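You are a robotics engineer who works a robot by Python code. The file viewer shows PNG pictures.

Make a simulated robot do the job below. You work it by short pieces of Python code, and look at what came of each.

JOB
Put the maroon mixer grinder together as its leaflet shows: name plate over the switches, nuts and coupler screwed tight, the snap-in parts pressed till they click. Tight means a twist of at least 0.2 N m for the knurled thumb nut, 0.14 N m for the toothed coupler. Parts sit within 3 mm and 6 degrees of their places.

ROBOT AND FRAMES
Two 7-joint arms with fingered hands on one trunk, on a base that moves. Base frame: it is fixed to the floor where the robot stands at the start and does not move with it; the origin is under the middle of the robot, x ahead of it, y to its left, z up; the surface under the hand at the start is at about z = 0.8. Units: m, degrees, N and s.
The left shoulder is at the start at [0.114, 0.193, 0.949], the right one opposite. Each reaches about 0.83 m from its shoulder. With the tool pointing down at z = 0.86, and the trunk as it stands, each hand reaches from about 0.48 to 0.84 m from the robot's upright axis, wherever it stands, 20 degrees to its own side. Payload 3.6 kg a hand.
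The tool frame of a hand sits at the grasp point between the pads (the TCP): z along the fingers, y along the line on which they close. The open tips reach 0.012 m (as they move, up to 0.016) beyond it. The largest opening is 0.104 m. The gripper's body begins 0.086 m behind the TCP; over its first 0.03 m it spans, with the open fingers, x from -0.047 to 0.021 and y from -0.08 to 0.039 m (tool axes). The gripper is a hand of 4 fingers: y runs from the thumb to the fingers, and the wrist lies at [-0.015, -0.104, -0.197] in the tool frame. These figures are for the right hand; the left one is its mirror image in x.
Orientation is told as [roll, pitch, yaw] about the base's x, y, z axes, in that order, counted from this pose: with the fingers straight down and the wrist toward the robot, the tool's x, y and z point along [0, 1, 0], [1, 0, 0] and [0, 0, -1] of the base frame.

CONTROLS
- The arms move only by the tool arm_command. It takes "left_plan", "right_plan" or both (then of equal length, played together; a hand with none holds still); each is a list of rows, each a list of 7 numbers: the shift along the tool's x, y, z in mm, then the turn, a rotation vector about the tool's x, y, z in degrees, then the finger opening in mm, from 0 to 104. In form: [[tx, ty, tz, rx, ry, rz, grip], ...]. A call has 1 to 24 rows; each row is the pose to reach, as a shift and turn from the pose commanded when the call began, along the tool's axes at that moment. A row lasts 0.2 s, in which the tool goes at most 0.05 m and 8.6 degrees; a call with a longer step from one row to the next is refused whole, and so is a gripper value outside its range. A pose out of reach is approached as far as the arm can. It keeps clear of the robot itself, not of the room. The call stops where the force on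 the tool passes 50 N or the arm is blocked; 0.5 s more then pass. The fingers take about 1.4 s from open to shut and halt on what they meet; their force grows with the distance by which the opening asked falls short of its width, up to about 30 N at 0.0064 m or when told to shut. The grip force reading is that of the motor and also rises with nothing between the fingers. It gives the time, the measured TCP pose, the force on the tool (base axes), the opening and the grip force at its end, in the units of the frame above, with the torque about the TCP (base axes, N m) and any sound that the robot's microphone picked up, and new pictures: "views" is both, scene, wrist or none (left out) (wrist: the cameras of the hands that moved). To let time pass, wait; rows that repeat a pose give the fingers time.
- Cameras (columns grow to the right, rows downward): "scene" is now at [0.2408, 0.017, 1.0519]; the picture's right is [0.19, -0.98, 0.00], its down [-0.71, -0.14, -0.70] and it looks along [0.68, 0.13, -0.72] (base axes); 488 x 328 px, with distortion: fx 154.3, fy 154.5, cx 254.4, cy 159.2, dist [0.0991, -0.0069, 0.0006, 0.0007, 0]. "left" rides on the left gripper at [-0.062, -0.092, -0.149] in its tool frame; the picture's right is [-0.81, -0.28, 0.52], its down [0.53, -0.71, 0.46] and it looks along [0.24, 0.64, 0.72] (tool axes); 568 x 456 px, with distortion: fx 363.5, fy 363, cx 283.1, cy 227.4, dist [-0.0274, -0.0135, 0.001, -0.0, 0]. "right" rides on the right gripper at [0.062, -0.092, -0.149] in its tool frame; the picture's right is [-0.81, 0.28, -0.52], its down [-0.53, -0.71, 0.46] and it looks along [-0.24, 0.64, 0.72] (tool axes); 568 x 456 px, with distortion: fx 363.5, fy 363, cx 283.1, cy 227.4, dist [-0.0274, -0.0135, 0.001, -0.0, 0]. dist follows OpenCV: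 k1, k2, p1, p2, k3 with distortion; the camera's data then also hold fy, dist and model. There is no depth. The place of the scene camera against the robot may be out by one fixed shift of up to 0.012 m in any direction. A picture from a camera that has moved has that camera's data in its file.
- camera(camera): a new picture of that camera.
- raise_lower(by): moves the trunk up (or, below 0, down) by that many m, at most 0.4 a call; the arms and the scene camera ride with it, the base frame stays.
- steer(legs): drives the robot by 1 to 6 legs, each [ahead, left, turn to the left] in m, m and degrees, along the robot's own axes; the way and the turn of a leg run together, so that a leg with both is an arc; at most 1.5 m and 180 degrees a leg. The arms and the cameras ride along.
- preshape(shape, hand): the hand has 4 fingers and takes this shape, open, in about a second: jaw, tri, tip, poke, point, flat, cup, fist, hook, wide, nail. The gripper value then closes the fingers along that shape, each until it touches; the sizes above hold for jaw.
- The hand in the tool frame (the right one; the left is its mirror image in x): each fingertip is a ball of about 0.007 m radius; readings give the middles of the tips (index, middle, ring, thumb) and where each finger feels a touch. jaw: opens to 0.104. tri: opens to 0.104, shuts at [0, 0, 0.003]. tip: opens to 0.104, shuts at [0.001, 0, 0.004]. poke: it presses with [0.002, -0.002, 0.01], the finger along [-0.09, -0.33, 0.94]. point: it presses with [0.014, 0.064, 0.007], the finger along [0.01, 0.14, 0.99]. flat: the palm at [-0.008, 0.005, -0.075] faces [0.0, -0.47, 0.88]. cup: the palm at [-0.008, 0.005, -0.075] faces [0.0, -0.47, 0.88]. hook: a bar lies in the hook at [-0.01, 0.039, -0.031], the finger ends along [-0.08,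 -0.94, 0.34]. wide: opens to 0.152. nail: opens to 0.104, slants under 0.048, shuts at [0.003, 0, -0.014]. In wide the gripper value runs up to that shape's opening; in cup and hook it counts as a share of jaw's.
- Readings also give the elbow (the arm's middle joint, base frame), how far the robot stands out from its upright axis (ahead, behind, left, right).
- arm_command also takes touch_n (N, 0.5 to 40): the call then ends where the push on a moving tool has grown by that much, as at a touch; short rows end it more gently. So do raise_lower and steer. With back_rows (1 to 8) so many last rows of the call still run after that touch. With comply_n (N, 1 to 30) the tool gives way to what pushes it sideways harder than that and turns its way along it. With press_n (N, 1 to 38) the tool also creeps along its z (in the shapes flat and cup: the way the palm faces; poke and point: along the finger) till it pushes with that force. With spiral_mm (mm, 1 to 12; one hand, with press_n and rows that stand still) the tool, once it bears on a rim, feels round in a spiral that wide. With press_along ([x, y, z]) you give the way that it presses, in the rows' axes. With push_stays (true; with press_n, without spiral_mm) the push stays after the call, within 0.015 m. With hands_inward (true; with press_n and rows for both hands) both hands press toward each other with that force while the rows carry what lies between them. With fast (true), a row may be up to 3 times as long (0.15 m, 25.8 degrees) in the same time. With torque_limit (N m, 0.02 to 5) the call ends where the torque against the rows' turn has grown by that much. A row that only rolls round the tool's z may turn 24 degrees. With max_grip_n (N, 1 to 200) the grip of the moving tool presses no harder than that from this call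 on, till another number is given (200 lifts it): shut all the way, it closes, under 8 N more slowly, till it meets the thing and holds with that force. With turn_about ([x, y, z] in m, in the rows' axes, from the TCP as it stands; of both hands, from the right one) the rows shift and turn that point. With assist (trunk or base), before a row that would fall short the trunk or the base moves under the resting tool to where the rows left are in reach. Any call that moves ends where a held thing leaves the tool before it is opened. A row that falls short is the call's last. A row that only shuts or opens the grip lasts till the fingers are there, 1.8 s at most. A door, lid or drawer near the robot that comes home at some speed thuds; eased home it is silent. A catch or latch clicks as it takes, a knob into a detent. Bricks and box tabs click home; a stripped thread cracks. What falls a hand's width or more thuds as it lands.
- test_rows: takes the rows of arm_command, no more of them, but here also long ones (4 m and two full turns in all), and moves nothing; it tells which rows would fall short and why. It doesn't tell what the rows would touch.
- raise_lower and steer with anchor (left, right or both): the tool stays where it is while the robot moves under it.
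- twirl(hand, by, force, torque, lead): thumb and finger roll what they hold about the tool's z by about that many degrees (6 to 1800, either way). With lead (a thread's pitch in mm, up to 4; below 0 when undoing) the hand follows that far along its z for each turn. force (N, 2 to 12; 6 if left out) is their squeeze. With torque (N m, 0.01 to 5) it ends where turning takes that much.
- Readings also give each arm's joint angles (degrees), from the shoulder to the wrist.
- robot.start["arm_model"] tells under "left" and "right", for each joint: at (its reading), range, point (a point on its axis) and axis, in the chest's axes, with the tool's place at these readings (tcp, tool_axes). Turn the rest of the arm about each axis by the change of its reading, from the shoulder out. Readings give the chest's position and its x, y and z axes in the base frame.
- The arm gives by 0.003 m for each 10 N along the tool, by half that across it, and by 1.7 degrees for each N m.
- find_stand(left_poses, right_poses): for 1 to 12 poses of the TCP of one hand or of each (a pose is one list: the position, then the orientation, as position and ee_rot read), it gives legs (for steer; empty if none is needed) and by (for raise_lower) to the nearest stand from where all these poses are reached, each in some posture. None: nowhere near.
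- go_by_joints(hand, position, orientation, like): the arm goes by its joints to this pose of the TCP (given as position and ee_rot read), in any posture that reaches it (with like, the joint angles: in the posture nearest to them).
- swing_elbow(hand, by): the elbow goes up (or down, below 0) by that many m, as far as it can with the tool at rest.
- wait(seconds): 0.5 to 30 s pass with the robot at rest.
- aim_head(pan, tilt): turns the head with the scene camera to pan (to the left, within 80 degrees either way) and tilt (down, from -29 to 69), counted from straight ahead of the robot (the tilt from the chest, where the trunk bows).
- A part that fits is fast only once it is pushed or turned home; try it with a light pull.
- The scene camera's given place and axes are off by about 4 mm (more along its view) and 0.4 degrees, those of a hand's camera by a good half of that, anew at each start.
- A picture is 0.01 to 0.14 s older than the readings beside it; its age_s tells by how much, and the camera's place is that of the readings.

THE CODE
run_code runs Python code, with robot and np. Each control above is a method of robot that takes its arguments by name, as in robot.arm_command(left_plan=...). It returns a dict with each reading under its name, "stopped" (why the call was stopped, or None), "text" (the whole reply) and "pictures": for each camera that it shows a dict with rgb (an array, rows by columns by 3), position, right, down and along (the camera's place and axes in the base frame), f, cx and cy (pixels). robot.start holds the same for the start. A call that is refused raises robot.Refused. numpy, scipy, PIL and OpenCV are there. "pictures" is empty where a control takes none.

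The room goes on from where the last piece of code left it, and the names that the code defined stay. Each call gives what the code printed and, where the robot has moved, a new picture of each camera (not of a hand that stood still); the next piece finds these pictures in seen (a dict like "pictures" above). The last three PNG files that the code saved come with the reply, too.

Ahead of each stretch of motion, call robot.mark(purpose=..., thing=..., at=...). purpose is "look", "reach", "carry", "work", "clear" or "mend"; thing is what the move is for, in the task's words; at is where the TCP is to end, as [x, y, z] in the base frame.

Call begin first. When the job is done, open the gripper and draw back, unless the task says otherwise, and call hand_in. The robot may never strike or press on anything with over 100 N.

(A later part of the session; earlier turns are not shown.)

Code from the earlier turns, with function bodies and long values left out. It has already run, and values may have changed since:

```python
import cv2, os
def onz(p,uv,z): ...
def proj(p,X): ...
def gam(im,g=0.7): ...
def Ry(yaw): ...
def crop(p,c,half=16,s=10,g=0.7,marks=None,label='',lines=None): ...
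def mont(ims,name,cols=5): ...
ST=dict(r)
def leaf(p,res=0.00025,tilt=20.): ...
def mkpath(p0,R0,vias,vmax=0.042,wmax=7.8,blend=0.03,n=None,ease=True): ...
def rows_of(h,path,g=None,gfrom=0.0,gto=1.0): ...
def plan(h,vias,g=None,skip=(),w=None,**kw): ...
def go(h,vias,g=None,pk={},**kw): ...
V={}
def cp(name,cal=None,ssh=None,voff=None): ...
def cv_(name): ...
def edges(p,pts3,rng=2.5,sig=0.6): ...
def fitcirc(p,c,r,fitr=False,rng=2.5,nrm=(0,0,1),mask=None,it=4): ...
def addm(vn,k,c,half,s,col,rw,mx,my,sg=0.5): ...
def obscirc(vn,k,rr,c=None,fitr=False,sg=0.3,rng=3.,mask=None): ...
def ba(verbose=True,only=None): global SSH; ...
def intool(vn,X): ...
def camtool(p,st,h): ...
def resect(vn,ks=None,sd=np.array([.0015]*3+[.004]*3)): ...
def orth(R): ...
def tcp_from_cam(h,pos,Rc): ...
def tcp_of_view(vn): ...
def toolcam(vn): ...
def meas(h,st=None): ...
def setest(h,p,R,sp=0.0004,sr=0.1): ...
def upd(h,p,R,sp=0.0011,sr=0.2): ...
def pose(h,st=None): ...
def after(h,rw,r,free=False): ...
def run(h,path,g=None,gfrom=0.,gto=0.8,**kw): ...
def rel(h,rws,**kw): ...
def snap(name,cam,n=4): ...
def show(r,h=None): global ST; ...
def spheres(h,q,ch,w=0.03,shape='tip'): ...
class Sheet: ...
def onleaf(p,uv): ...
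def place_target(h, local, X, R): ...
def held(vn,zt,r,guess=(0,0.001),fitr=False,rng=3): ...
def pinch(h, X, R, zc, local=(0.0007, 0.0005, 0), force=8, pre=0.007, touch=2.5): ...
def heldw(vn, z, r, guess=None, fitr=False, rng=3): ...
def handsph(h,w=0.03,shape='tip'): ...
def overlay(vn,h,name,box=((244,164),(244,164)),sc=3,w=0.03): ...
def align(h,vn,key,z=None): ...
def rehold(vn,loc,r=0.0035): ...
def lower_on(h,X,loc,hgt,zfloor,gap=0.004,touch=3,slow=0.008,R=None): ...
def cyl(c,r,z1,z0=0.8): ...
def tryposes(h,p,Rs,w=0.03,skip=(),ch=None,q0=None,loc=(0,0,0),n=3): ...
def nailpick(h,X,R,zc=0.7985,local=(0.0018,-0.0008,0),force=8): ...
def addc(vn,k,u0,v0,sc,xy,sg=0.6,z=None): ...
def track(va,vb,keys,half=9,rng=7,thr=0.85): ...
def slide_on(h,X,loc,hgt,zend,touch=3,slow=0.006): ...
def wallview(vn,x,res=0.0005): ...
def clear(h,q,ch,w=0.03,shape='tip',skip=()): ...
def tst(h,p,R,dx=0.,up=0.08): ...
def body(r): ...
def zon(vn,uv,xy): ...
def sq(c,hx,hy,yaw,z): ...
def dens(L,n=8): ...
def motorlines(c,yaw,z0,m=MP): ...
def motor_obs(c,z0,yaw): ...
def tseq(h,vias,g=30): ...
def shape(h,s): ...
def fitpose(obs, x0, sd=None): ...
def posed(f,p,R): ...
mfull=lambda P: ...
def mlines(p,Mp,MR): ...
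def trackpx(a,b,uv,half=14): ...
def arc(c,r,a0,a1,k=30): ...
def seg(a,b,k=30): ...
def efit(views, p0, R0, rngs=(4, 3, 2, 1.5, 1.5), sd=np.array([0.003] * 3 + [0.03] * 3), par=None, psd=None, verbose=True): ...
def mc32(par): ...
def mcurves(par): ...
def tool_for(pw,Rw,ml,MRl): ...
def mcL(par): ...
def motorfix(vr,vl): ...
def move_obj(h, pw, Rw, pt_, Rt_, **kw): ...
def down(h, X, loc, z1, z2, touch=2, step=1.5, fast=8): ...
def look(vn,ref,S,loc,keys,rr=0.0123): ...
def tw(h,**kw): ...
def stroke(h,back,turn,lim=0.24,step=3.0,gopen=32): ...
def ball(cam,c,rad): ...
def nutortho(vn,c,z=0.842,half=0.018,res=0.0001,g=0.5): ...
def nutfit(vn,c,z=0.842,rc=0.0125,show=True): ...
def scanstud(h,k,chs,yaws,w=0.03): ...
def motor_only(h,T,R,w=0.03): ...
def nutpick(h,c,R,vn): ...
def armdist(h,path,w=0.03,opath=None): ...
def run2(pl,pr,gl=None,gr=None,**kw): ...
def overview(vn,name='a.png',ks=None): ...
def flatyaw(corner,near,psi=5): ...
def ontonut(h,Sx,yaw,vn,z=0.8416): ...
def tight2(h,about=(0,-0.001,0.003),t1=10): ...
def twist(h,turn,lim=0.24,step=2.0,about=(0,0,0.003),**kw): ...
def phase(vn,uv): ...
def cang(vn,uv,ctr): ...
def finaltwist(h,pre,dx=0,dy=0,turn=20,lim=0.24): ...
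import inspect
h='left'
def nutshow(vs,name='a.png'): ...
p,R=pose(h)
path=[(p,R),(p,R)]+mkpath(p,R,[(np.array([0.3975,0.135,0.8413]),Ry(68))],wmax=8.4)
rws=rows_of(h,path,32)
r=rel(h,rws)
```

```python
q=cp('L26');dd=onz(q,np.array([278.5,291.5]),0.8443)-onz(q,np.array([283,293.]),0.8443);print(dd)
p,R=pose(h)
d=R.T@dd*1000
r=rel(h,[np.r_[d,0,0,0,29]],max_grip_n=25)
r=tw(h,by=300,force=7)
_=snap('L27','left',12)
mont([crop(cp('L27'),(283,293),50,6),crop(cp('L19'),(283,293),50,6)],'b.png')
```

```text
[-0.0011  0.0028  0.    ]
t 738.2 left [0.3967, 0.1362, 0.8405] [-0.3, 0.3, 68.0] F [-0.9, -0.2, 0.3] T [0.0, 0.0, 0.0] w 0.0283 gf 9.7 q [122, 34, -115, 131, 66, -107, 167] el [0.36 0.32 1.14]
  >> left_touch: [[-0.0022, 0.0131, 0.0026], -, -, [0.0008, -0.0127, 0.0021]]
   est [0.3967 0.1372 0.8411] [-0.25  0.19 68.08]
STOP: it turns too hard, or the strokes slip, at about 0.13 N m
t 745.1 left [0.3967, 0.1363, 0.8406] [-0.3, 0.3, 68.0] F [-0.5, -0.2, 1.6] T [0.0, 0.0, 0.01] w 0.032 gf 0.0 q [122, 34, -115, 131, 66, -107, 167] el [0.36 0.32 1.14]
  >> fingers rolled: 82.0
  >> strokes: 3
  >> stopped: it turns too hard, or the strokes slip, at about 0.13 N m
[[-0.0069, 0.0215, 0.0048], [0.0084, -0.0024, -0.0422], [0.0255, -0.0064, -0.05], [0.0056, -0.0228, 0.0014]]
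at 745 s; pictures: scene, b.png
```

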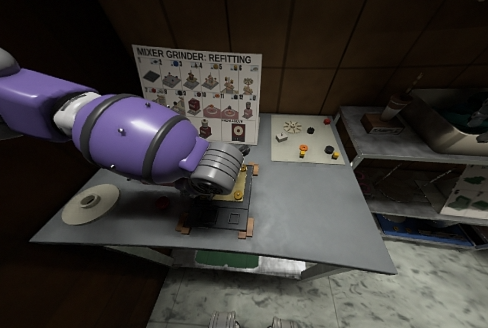

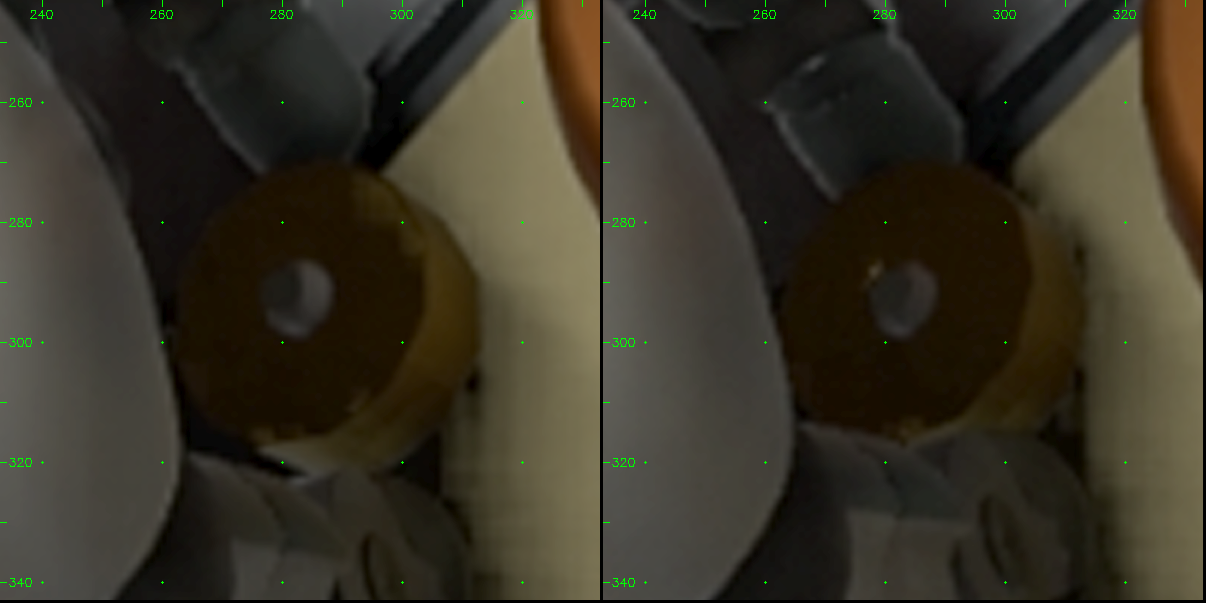

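```python
nutshow([('L27',(282.5,292.5))],'c.png')
r=rel(h,[np.r_[0,0,0,0,0,0,0]],max_grip_n=15)
print(r['left_fingertips'])
r=twist(h,20,0.26,step=10,max_grip_n=21)
r=robot.wait(seconds=0.5);show(r,'left');print(r['left_fingertips'])
_=snap('L28','left',12)
nutshow([('L27',(283,292)),('L28',(285,291))])
```

```text
L27 [0.3978 0.1363 0.8443]
t 746.4 left [0.3943, 0.1377, 0.8403] [0.0, 0.1, 68.1] F [-6.6, 3.5, 0.4] T [-0.03, -0.01, 0.02] w 0.014 gf 15.2 q [122, 34, -115, 131, 67, -107, 167] el [0.36 0.32 1.14]
  >> left_touch: [[-0.0013, 0.0105, 0.0034], -, -, [0.0021, -0.011, 0.002]]
   est [0.3959 0.1366 0.8404] [-0.17  0.21 68.02]
[[-0.0017, 0.0115, 0.0025], [0.0085, -0.0045, -0.0522], [0.0248, -0.0054, -0.0605], [0.0029, -0.0119, 0.0014]]
t 747.4 left [0.3941, 0.1453, 0.8411] [0.9, -0.2, 48.6] F [-6.6, 19.3, 1.5] T [0.01, 0.02, 0.14] w 0.0071 gf 21.4 q [125, 38, -122, 138, 54, -101, 152] el [0.35 0.34 1.15]
  >> left_touch: [[-0.0009, 0.005, 0.0006], -, -, -]
   !! pose off from the expected by [-1.8  8.7  0.7]
   est [0.3941 0.1452 0.8411] [ 0.2   0.07 48.22]
[-0.0022, 0.0059, 0.0022] [0.0045, 0.0077, -0.0053]
t 747.9 left [0.3941, 0.1454, 0.8412] [0.9, -0.2, 48.6] F [-6.1, 18.7, 1.0] T [0.07, 0.03, 0.09] w 0.0067 gf 21.1 q [125, 38, -122, 138, 54, -101, 152] el [0.35 0.34 1.15]
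  >> left_touch: [[-0.0016, 0.0055, 0.0007], -, -, -]
[[-0.0022, 0.0059, 0.0022], [0.0093, -0.002, -0.0591], [0.025, -0.0051, -0.0652], [0.0055, 0.0087, -0.0048]]
L27 [0.3981 0.1363 0.8443]
L28 [0.396  0.1439 0.8443]
at 748 s; pictures: scene, left, c.png, a.png
```

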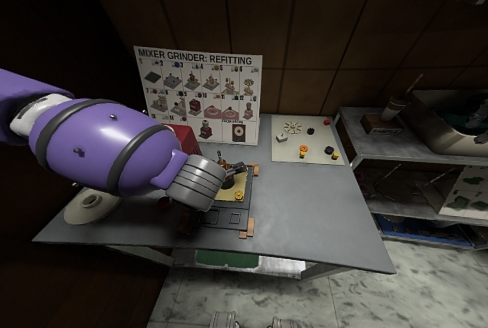

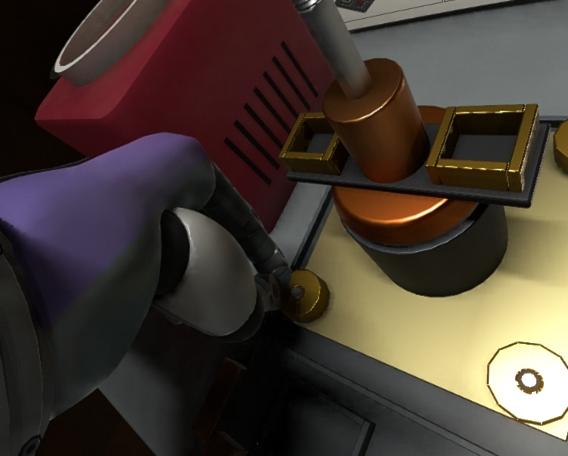

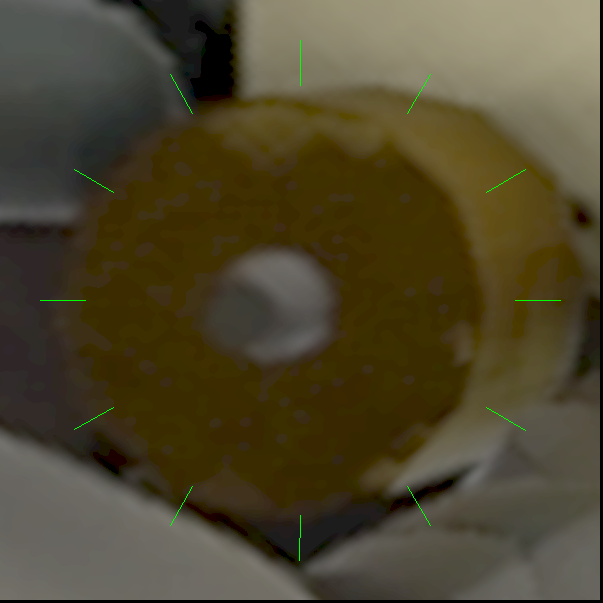

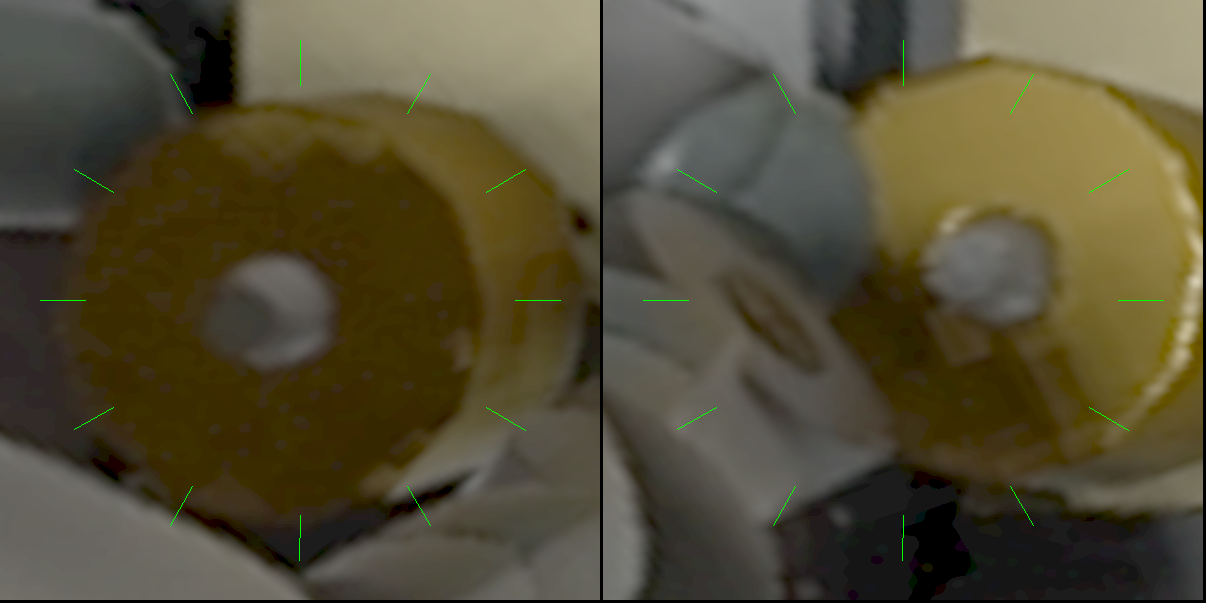

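```python
robot.mark(purpose='mend',thing='knurled thumb nut',at=[0.3975,0.136,0.841])
r=rel(h,[np.r_[0,0,0,0,0,0,34]],max_grip_n=15)
print(r['left_fingertips'])
setest(h,*meas(h),0.001,0.2)
_=snap('L29','left',12)
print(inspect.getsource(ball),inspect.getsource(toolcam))
ims=[]
for v in ('L24','L27','L28','L29','R95','R103','R111','R113'):
    hh=V[v]['cam'];P_,R_=tcp_of_view(v);ft=np.array(V[v]['st'][hh+'_fingertips'])
    q=cp(v);L=[]
    for k in (0,3):
        c_=P_+R_@ft[k];n=c_-q['position'];n/=np.linalg.norm(n);a=np.cross(n,[0,0,1]);a/=np.linalg.norm(a);b=np.cross(n,a);t=np.linspace(0,2*np.pi,40)
        L.append(proj(q,c_+0.007*(np.outer(np.cos(t),a)+np.outer(np.sin(t),b))))
    ims.append(crop(q,(283,298),(38,55),4,g=0.5,label=v,lines=L,marks=proj(q,np.array([[P_[0],P_[1],0.8443]]))))
mont(ims,'a.png',4)
```

```text
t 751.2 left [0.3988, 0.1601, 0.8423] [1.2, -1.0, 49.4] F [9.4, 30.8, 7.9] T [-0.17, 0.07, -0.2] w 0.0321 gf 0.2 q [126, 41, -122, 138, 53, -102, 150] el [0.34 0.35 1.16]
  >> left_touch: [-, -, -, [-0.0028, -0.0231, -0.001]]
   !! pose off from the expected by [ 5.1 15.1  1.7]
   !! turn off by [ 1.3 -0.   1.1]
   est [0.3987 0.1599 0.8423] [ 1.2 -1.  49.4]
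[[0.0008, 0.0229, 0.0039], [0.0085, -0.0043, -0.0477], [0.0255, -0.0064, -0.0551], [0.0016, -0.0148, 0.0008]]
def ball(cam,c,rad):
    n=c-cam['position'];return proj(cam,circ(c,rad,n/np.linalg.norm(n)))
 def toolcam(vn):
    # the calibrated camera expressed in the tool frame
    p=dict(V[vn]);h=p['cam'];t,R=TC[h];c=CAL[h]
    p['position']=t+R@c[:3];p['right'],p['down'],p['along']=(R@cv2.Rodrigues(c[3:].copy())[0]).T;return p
at 751 s; pictures: scene, left, a.png
```

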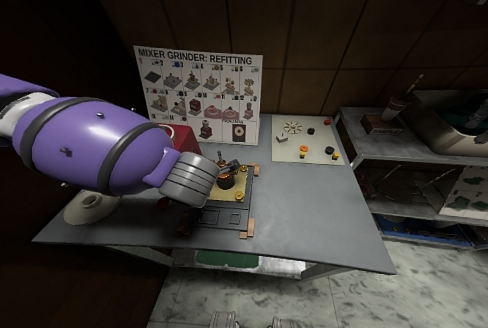

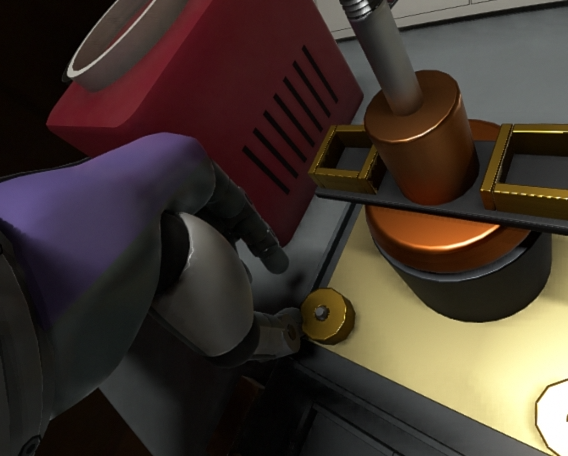

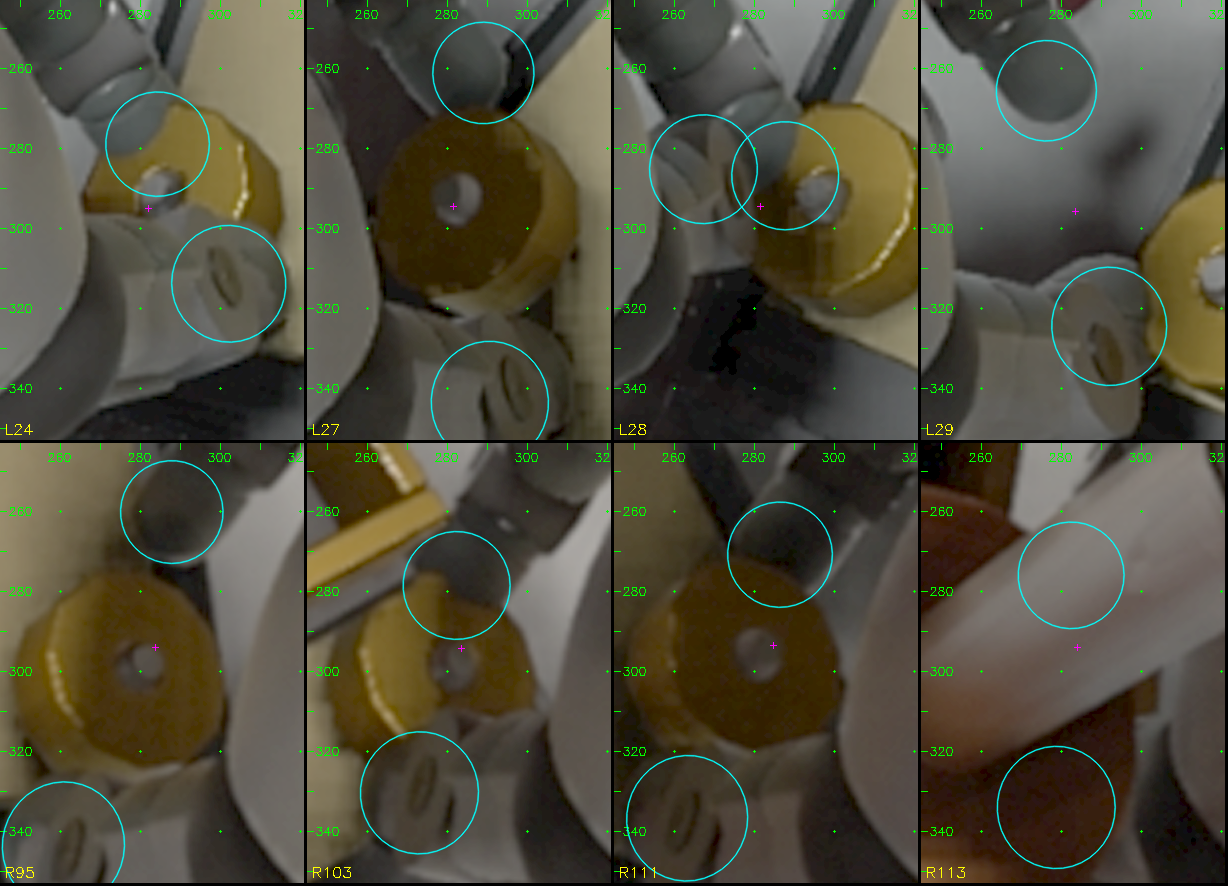

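```python
R=Ry(48.2)
rws=[np.r_[R.T@np.array(d),0,0,0,34] for d in ([1,6,0],[2,13,1],[3,18,4],[3,18,11],[3,18,18])]
r=rel(h,rws)
print(r['text'])
```

```text
t 752.8 left [0.4014, 0.1568, 0.8592] [0.1, 0.0, 47.9] F [-0.6, -1.2, 0.3] T [-0.03, -0.02, 0.0] w 0.0314 gf 0.2 q [128, 43, -121, 140, 54, -101, 148] el [0.33 0.36 1.17]
   !! pose off from the expected by [ -0.  -21.4  -2. ]
   !! turn off by [-1.5 -0.2 -1.5]
   est [0.4014 0.1571 0.8592] [ 0.1 -0.  47.9]
time_s: 752.8
left_position: [0.4014, 0.1568, 0.8592]
left_ee_rot: [0.1, 0.0, 47.9]
left_wrist_force: [-0.6, -1.2, 0.3]
left_ft_torque: [-0.03, -0.02, 0.0]
left_width: 0.0314
left_grip_force: 0.2
left_shape: tip
left_fingertips: [[0.0003, 0.0241, 0.0041], [0.0085, -0.0043, -0.0477], [0.0255, -0.0064, -0.0551], [-0.0002, -0.0243, 0.0022]]
left_joint angles: [127.6, 42.9, -120.7, 139.7, 53.8, -100.8, 147.9]
left_elbow: [0.3298, 0.3567, 1.1656]
right_position: [0.5025, -0.4445, 1.0191]
right_ee_rot: [0.1, -0.1, -20.4]
right_wrist_force: [0.5, 0.5, 0.8]
right_ft_torque: [0.06, 0.03, -0.01]
right_width: 0.0353
right_grip_force: 0.0
right_shape: tip
right_fingertips: [[-0.0002, 0.0247, 0.004], [-0.008, -0.0043, -0.0467], [-0.0256, -0.007, -0.0543], [0.0005, -0.0258, 0.0033]]
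right_joint angles: [152.9, 84.9, -111.8, 113.3, -111.1, 74.6, -129.4]
right_elbow: [0.1381, -0.5294, 1.1708]
left joints allow a turn about the tool's z of: [10.0, -30.0]
trunk travel left (down, up): [-0.38, 0.156]
robot x, y, heading: [0.0104, -0.0291, -0.0]
stands out: [0.542, 0.265, 0.46, 0.565]
chest position: [0.0666, -0.0306, 1.1564]
chest axes: [[0.8681, 0.0002, -0.4965], [-0.0003, 1.0, 0.0], [0.4965, 0.0002, 0.8681]]
head pan, tilt: [5.1, 50.0]
at 753 s; pictures: scene, left
```

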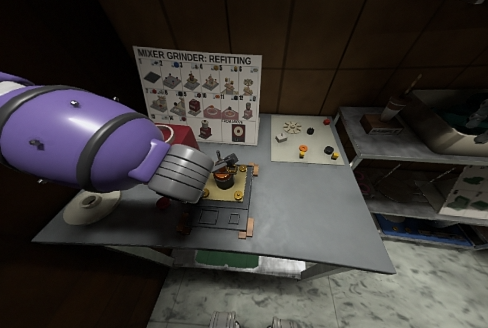

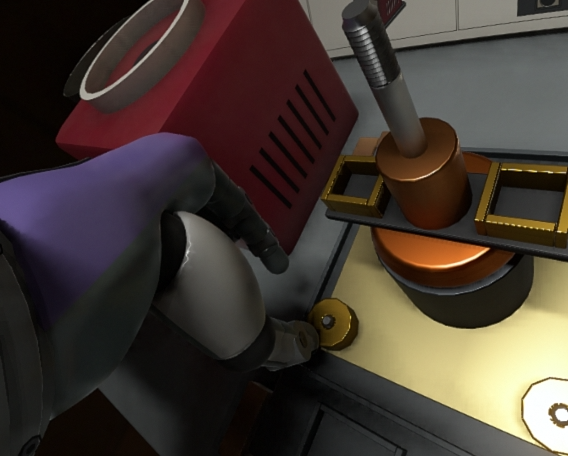

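```python
setest(h,*meas(h),0.0008,0.15)
_=snap('L30','left',12)
c1=onz(cp('L30'),np.array([326.3,321.]),0.8443)
nutshow([('L30',(327,322))],'c.png')
print(c1)
mont([crop(cp('L30'),(327,322),40,7)],'b.png')
```

```text
L30 [0.3984 0.1373 0.8443]
[0.3988 0.1379 0.8443]
at 753 s; pictures: c.png, b.png
```

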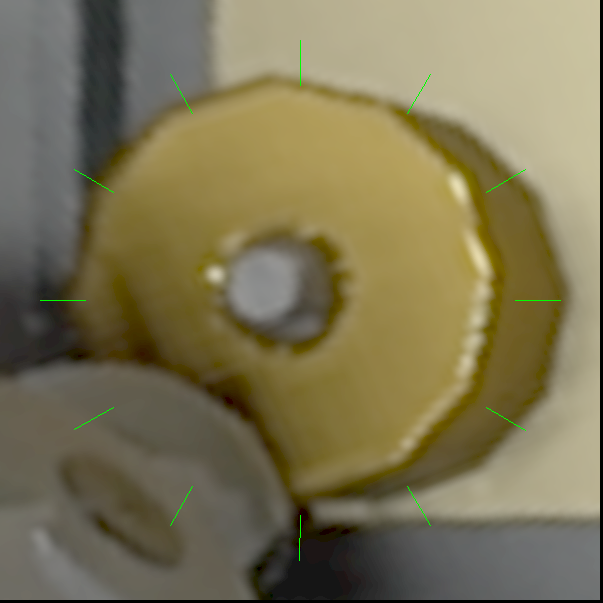

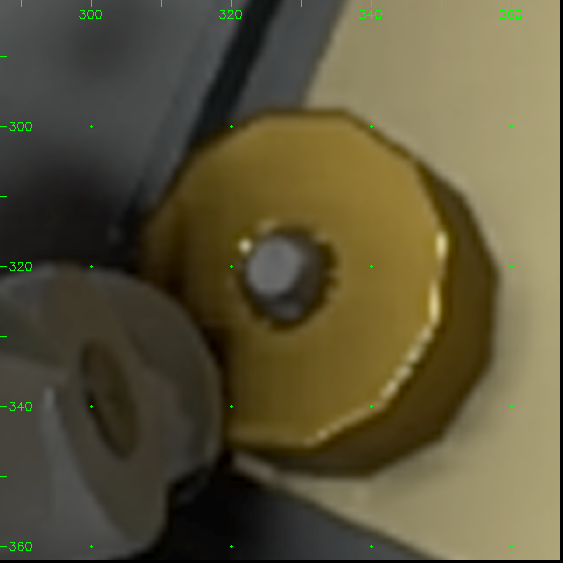

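```python
robot.mark(purpose='work',thing='knurled thumb nut',at=[0.3977,0.1367,0.841])
r=go(h,[(np.array([0.3978,0.1375,0.8585]),Ry(61)),(np.array([0.3977,0.1367,0.841]),Ry(62))],34,pk=dict(vmax=0.01,blend=0.008))
_=snap('L31','left',12)
mont([crop(cp('L31'),(283,293),45,7,g=0.5)],'b.png')
```

```text
t 754.5 left [0.3963, 0.1346, 0.8412] [0.0, 0.0, 61.8] F [0.3, -0.4, 0.1] T [0.0, 0.02, -0.03] w 0.0328 gf 0.1 q [122, 35, -117, 132, 62, -106, 163] el [0.35 0.32 1.14]
   est [0.3973 0.1361 0.8411] [ 0.    0.   61.94]
at 754 s; pictures: scene, left, b.png
```

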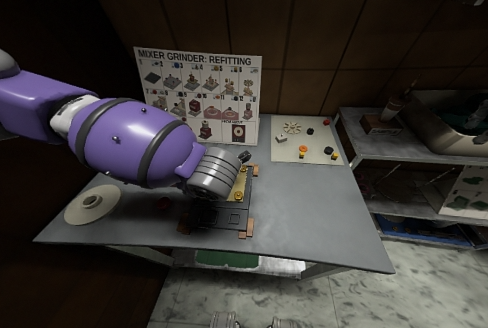

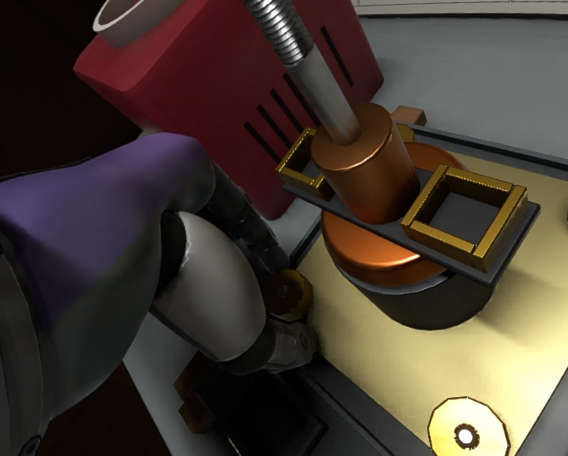

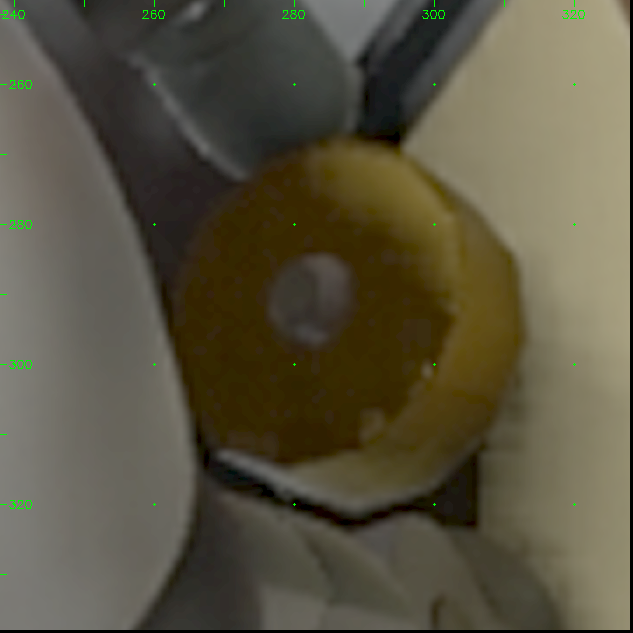

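```python
r=rel(h,[np.r_[0,0,0,0,0,0,0]],max_grip_n=15)
ft=np.array(r['left_fingertips']);print(ft[[0,3]]);Ft=pose(h)[1].T@np.array(r['left_wrist_force']);print('Ftool',Ft.round(1))
if abs(Ft[0])<4 and abs(ft[3,0])<0.003:
    r=twist(h,16,0.26,step=8,max_grip_n=19)
    _=snap('L32','left',12)
    nutshow([('L31',(282,290.5)),('L32',(283,291))])
```

```text
t 755.5 left [0.3945, 0.1355, 0.8413] [0.1, -0.1, 62.0] F [-3.4, 4.0, 0.6] T [0.03, 0.03, 0.0] w 0.0134 gf 14.3 q [122, 35, -117, 133, 62, -106, 163] el [0.35 0.32 1.14]
  >> left_touch: [[-0.0008, 0.0134, 0.0038], -, -, [-0.0004, -0.0109, 0.0015]]
   est [0.3967 0.136  0.8413] [ 0.   -0.02 61.95]
[[-0.0007  0.0146  0.0036]
 [ 0.0009 -0.0124  0.0026]]
Ftool [ 4.9  1.9 -0.6]
at 756 s; pictures: scene, left
```

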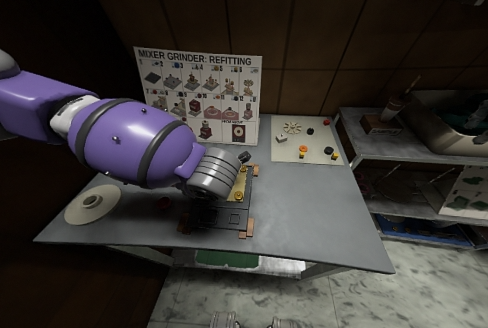

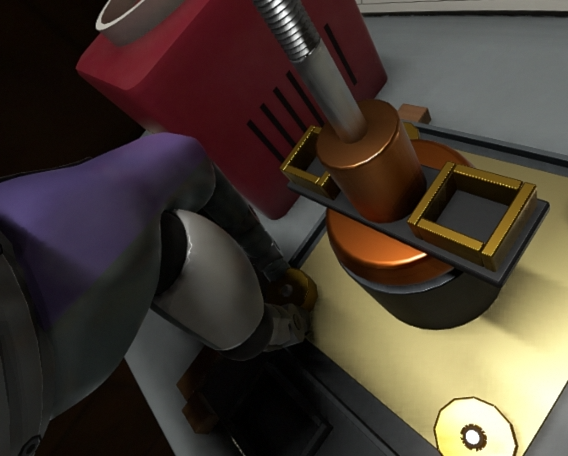

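```python
_=snap('L32','left',12)
def tipview(v,half=(40,50),s=6):
    hh=V[v]['cam'];P_,R_=tcp_of_view(v);ft=np.array(V[v]['st'][hh+'_fingertips'])
    q=cp(v);L=[ball(q,P_+R_@ft[k],0.007) for k in (0,3)]
    return crop(q,(283,298),half,s,g=0.5,label=v,lines=L,marks=proj(q,np.array([[P_[0],P_[1],0.8443]])))
mont([tipview(v) for v in ('L31','L32','L24')],'a.png',3)
nutshow([('L31',(282,290.5)),('L32',(286,292))],'b.png')
for v in ('R90','R91','R92','R93','R101','R102','R103','R104','R112','R113'):
    s_=V[v]['st'];print(v,s_['right_fingertips'][0],s_['right_fingertips'][3],(tcp_of_view(v)[1].T@np.array(s_['right_wrist_force'])).round(1),s_['right_ft_torque'][2],s_['right_grip_force'],s_['right_ee_rot'][2])
```

```text
L31 [0.3989 0.1378 0.8443]
L32 [0.3987 0.1353 0.8443]
R90 [-0.0004, 0.0152, 0.002] [-0.0015, -0.0183, 0.0015] [-0.4 -0.2 -0.1] 0.04 13.4 -26.1
R91 [0.0014, 0.0136, 0.0022] [-0.0037, -0.018, 0.0022] [ 0.4  0.4 -1.2] 0.12 29.9 -32.1
R92 [0.0014, 0.0136, 0.0022] [-0.002, -0.019, 0.0029] [-0.5  0.5 -0.2] 0.2 29.9 -33.8
R93 [0.0013, 0.0149, 0.0033] [-0.0016, -0.0189, 0.0025] [-1.5  0.3 -0.2] 0.29 30.5 -38.5
R101 [0.0012, 0.0127, 0.0041] [0.0007, -0.0192, 0.0033] [-0.8  0.  -0.3] -0.02 10.4 63.6
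R102 [0.0007, 0.0132, 0.0031] [-0.0015, -0.0173, 0.0035] [-0.1 -1.2  0.4] 0.03 16.1 56.0
R103 [0.0011, 0.0115, 0.0033] [-0.0027, -0.0171, 0.0024] [ 0.4  2.9 -0.2] 0.18 21.8 34.2
R104 [0.0022, 0.0123, 0.0033] [-0.0027, -0.0171, 0.0024] [-1.3 -0.8  0.6] 0.25 25.8 30.4
R112 [0.0011, 0.0136, 0.0043] [-0.004, -0.0183, 0.0027] [ 2.   0.2 -0.1] 0.08 24.1 -81.4
R113 [0.0011, 0.0136, 0.0043] [-0.0059, -0.0175, 0.002] [1.  1.8 0.3] 0.24 26.0 -99.5
at 756 s; pictures: a.png, b.png
```

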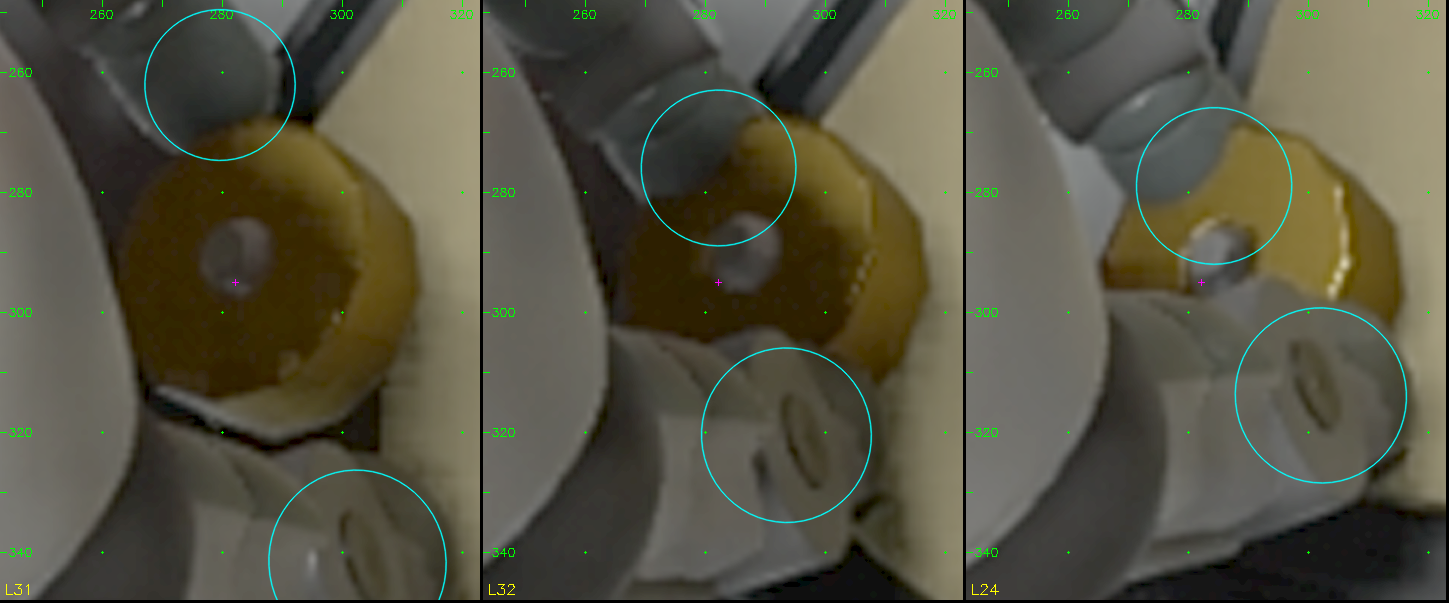

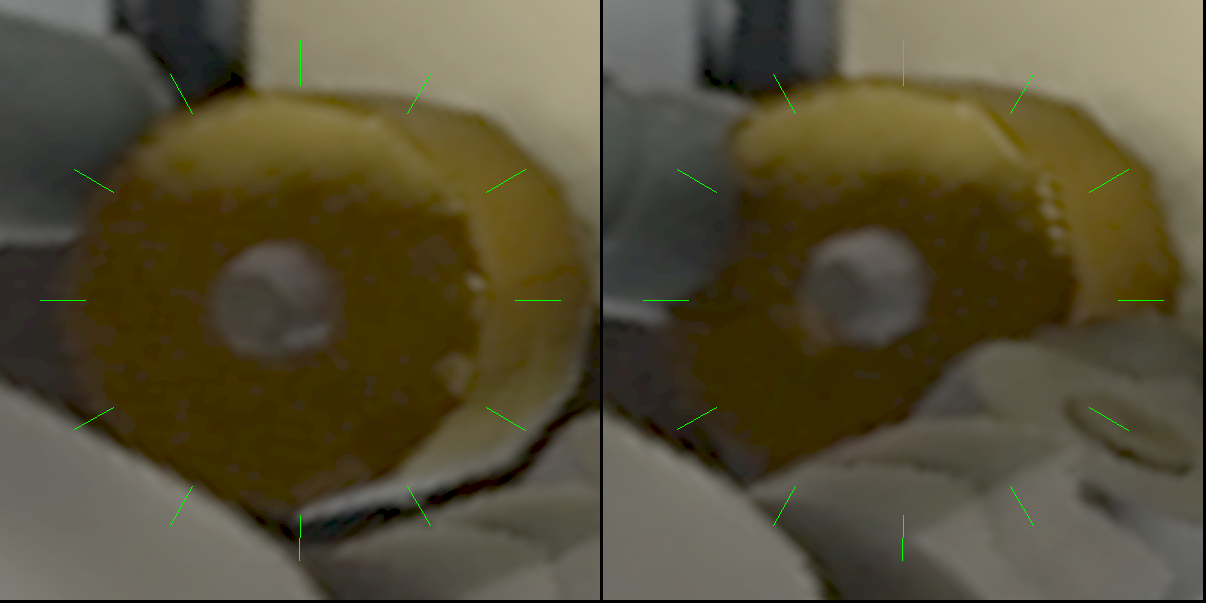

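```python
r=rel(h,[np.r_[-1.5,0,0,0,0,0,0],np.r_[-3.,0,0,0,0,0,0]],max_grip_n=15)
ft=np.array(r['left_fingertips']);print(ft[[0,3]]);Ft=pose(h)[1].T@np.array(r['left_wrist_force']);print('Ftool',Ft.round(1))
_=snap('L33','left',8)
mont([tipview(v) for v in ('L32','L33')],'a.png',3)
```

```text
t 756.5 left [0.3942, 0.136, 0.8417] [0.2, 0.1, 62.3] F [-9.6, 9.5, 1.4] T [-0.1, -0.31, 0.01] w 0.0114 gf 15.1 q [122, 35, -117, 132, 63, -106, 163] el [0.35 0.32 1.14]
  >> left_touch: [[-0.0005, 0.0114, 0.0041], -, -, [0.0042, -0.0091, 0.001]]
   !! pose off from the expected by [-4.8  1.2  0.4]
   est [0.3943 0.136  0.8417] [ 0.05 -0.02 62.03]
[[-0.0014  0.0131  0.004 ]
 [ 0.0048 -0.0111  0.0009]]
Ftool [12.9  3.9 -1.4]
at 757 s; pictures: scene, a.png
```

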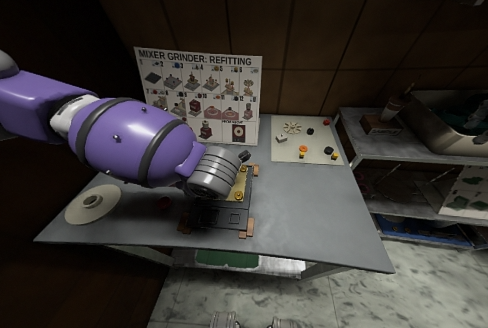

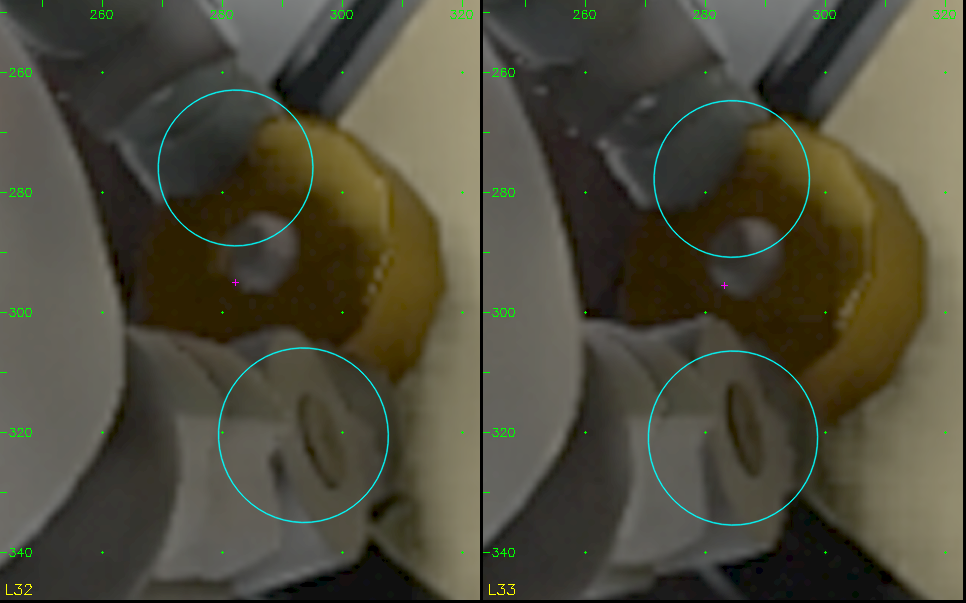

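```python
r=rel(h,[np.r_[1.,0,0,0,0,0,31]],max_grip_n=15)
ft=np.array(r['left_fingertips']);print(ft[[0,3]]);Ft=pose(h)[1].T@np.array(r['left_wrist_force']);print('Ftool',Ft.round(1))
setest(h,*meas(h),0.0008,0.15)
_=snap('L34','left',8)
mont([tipview(v) for v in ('L31','L34')],'a.png',3)
nutshow([('L33',(286,290.5)),('L34',(279,290))],'b.png')
```

```text
t 759.7 left [0.3977, 0.1335, 0.8407] [-0.1, 0.2, 61.9] F [-0.2, -0.1, 1.0] T [-0.01, 0.0, 0.01] w 0.0348 gf 0.0 q [121, 35, -117, 132, 62, -105, 162] el [0.35 0.32 1.15]
   !! pose off from the expected by [ 3.9 -3.9 -1.5]
   est [0.3977 0.1335 0.8407] [ 0.07  0.02 62.04]
[[ 0.0001  0.0228  0.0038]
 [-0.0003 -0.024   0.0026]]
Ftool [ 0.1 -0.2 -1. ]
L33 [0.3976 0.1373 0.8443]
L34 [0.3991 0.1374 0.8443]
at 760 s; pictures: scene, left, a.png, b.png
```

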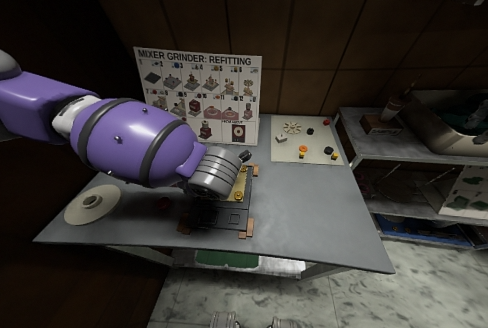

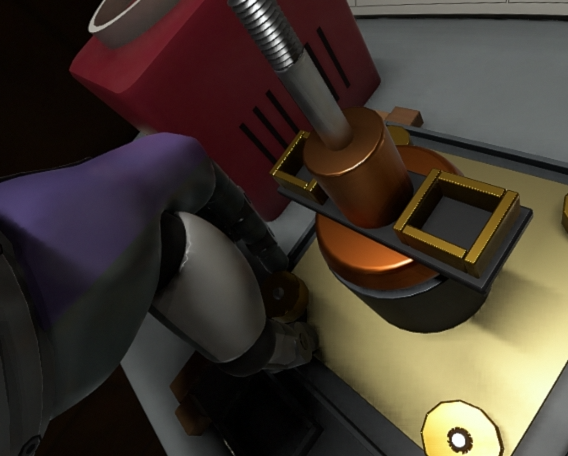

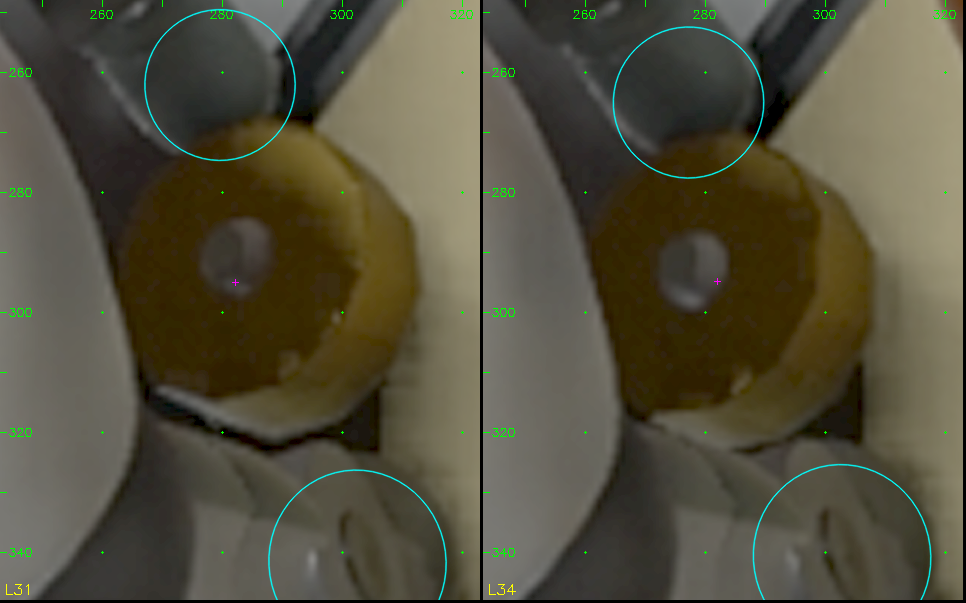

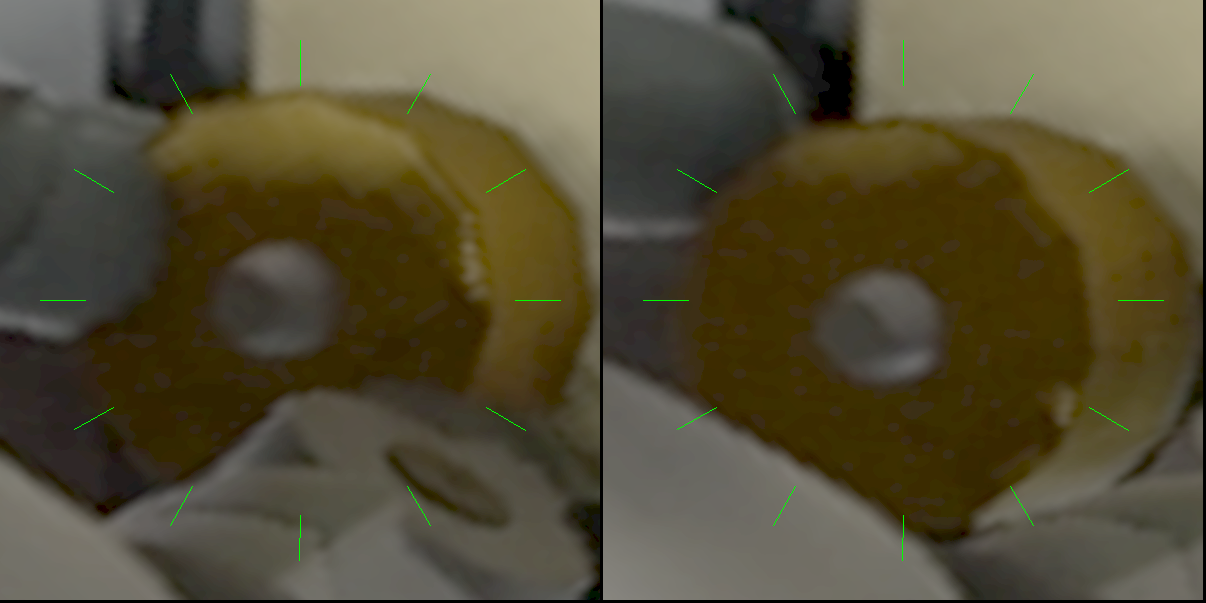

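```python
N={'NL':(0.3985,0.1375),'FR':(0.495,0.039),'FL':(0.495,0.138),'NR':(0.397,0.038)}
ims=[]
for k,v in (('NL','L30'),('NL','L29'),('NL','L28'),('FR','L25'),('FR','L24'),('FL','L26'),('FR','R94'),('FL','R85'),('FR','R107')):
    c_=np.r_[N[k],0.842];q=cv_(v);d=c_-q['position'];tn=np.hypot(d[0],d[1])/abs(d[2])
    im=gam(nutortho(v,c_,half=0.016,res=0.00008),0.6).copy()
    e=-d[:2]/np.linalg.norm(d[:2]);n=200
    cv2.arrowedLine(im,(30,30),(int(30+25*e[1]),int(30+25*e[0])),(0,255,0),1)
    cv2.putText(im,'%s %s tan %.2f'%(k,v,tn),(4,394),0,0.5,(0,255,255),1)
    print(k,v,round(tn,2),(-e).round(2),round(np.linalg.norm(d),3))
    ims.append(im)
mont(ims,'a.png',3)
```

```text
NL L30 0.56 [0.14 0.99] 0.192
NL L29 0.63 [0.13 0.99] 0.176
NL L28 0.71 [0.18 0.98] 0.184
FR L25 0.97 [1.   0.03] 0.21
FR L24 0.89 [1.   0.07] 0.201
FL L26 0.89 [0.55 0.84] 0.203
FR R94 0.68 [0.89 0.46] 0.199
FL R85 0.64 [ 0.25 -0.97] 0.196
FR R107 0.86 [ 0.71 -0.7 ] 0.237
at 760 s; pictures: a.png
```

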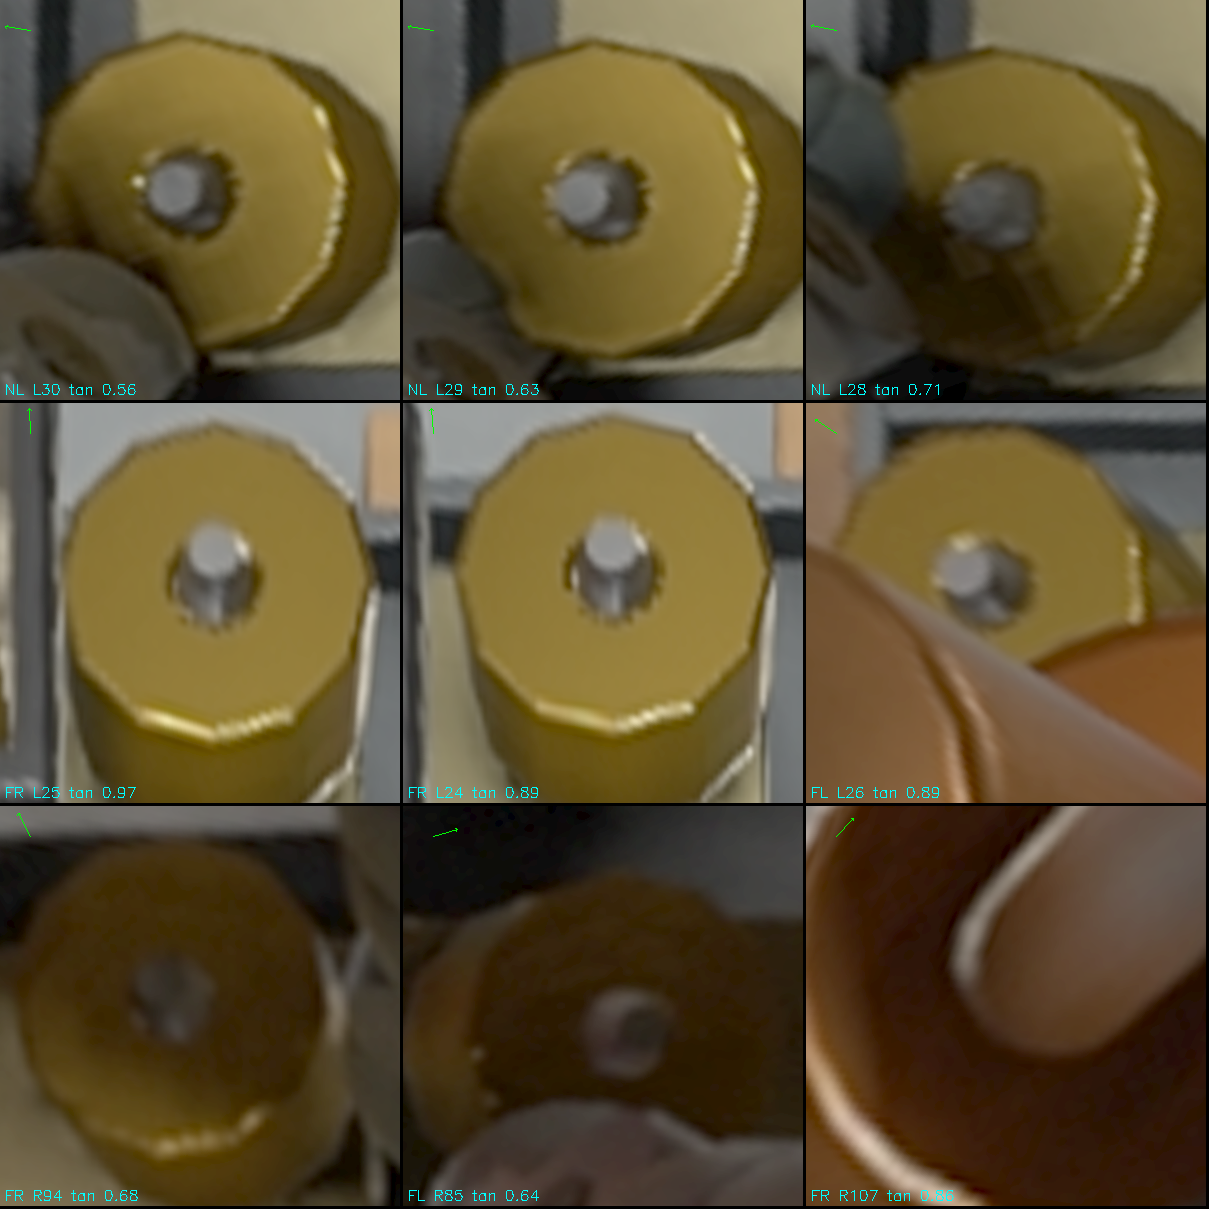

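```python
robot.mark(purpose='work',thing='knurled thumb nut',at=[0.3965,0.1342,0.8425])
r=rel(h,[np.r_[1.2,0,-1.6,0,0,0,31]],max_grip_n=25)
r=tw(h,by=330,force=8)
_=snap('L35','left',8)
mont([tipview(v) for v in ('L31','L35')],'a.png',3)
nutshow([('L34',(279,290)),('L35',(281,291))],'b.png')
```

```text
t 760.4 left [0.3976, 0.135, 0.8427] [-0.1, 0.2, 61.9] F [-1.0, 0.6, 0.7] T [0.01, -0.03, -0.01] w 0.0347 gf 0.0 q [122, 35, -116, 132, 62, -106, 162] el [0.35 0.32 1.15]
   est [0.3972 0.1347 0.8427] [-0.07  0.18 61.89]
t 787.3 left [0.3973, 0.1354, 0.8424] [-0.1, 0.2, 62.0] F [0.2, 0.1, -0.1] T [0.01, 0.03, 0.0] w 0.0295 gf 0.0 q [122, 35, -116, 132, 62, -106, 162] el [0.35 0.32 1.14]
  >> fingers rolled: 305.0
  >> strokes: 12
[[-0.0062, 0.021, 0.0043], [0.009, -0.0031, -0.0513], [0.026, -0.0071, -0.0592], [0.0064, -0.0201, 0.003]]
L34 [0.3991 0.1374 0.8443]
L35 [0.398  0.138  0.8443]
at 787 s; pictures: scene, left, a.png, b.png
```

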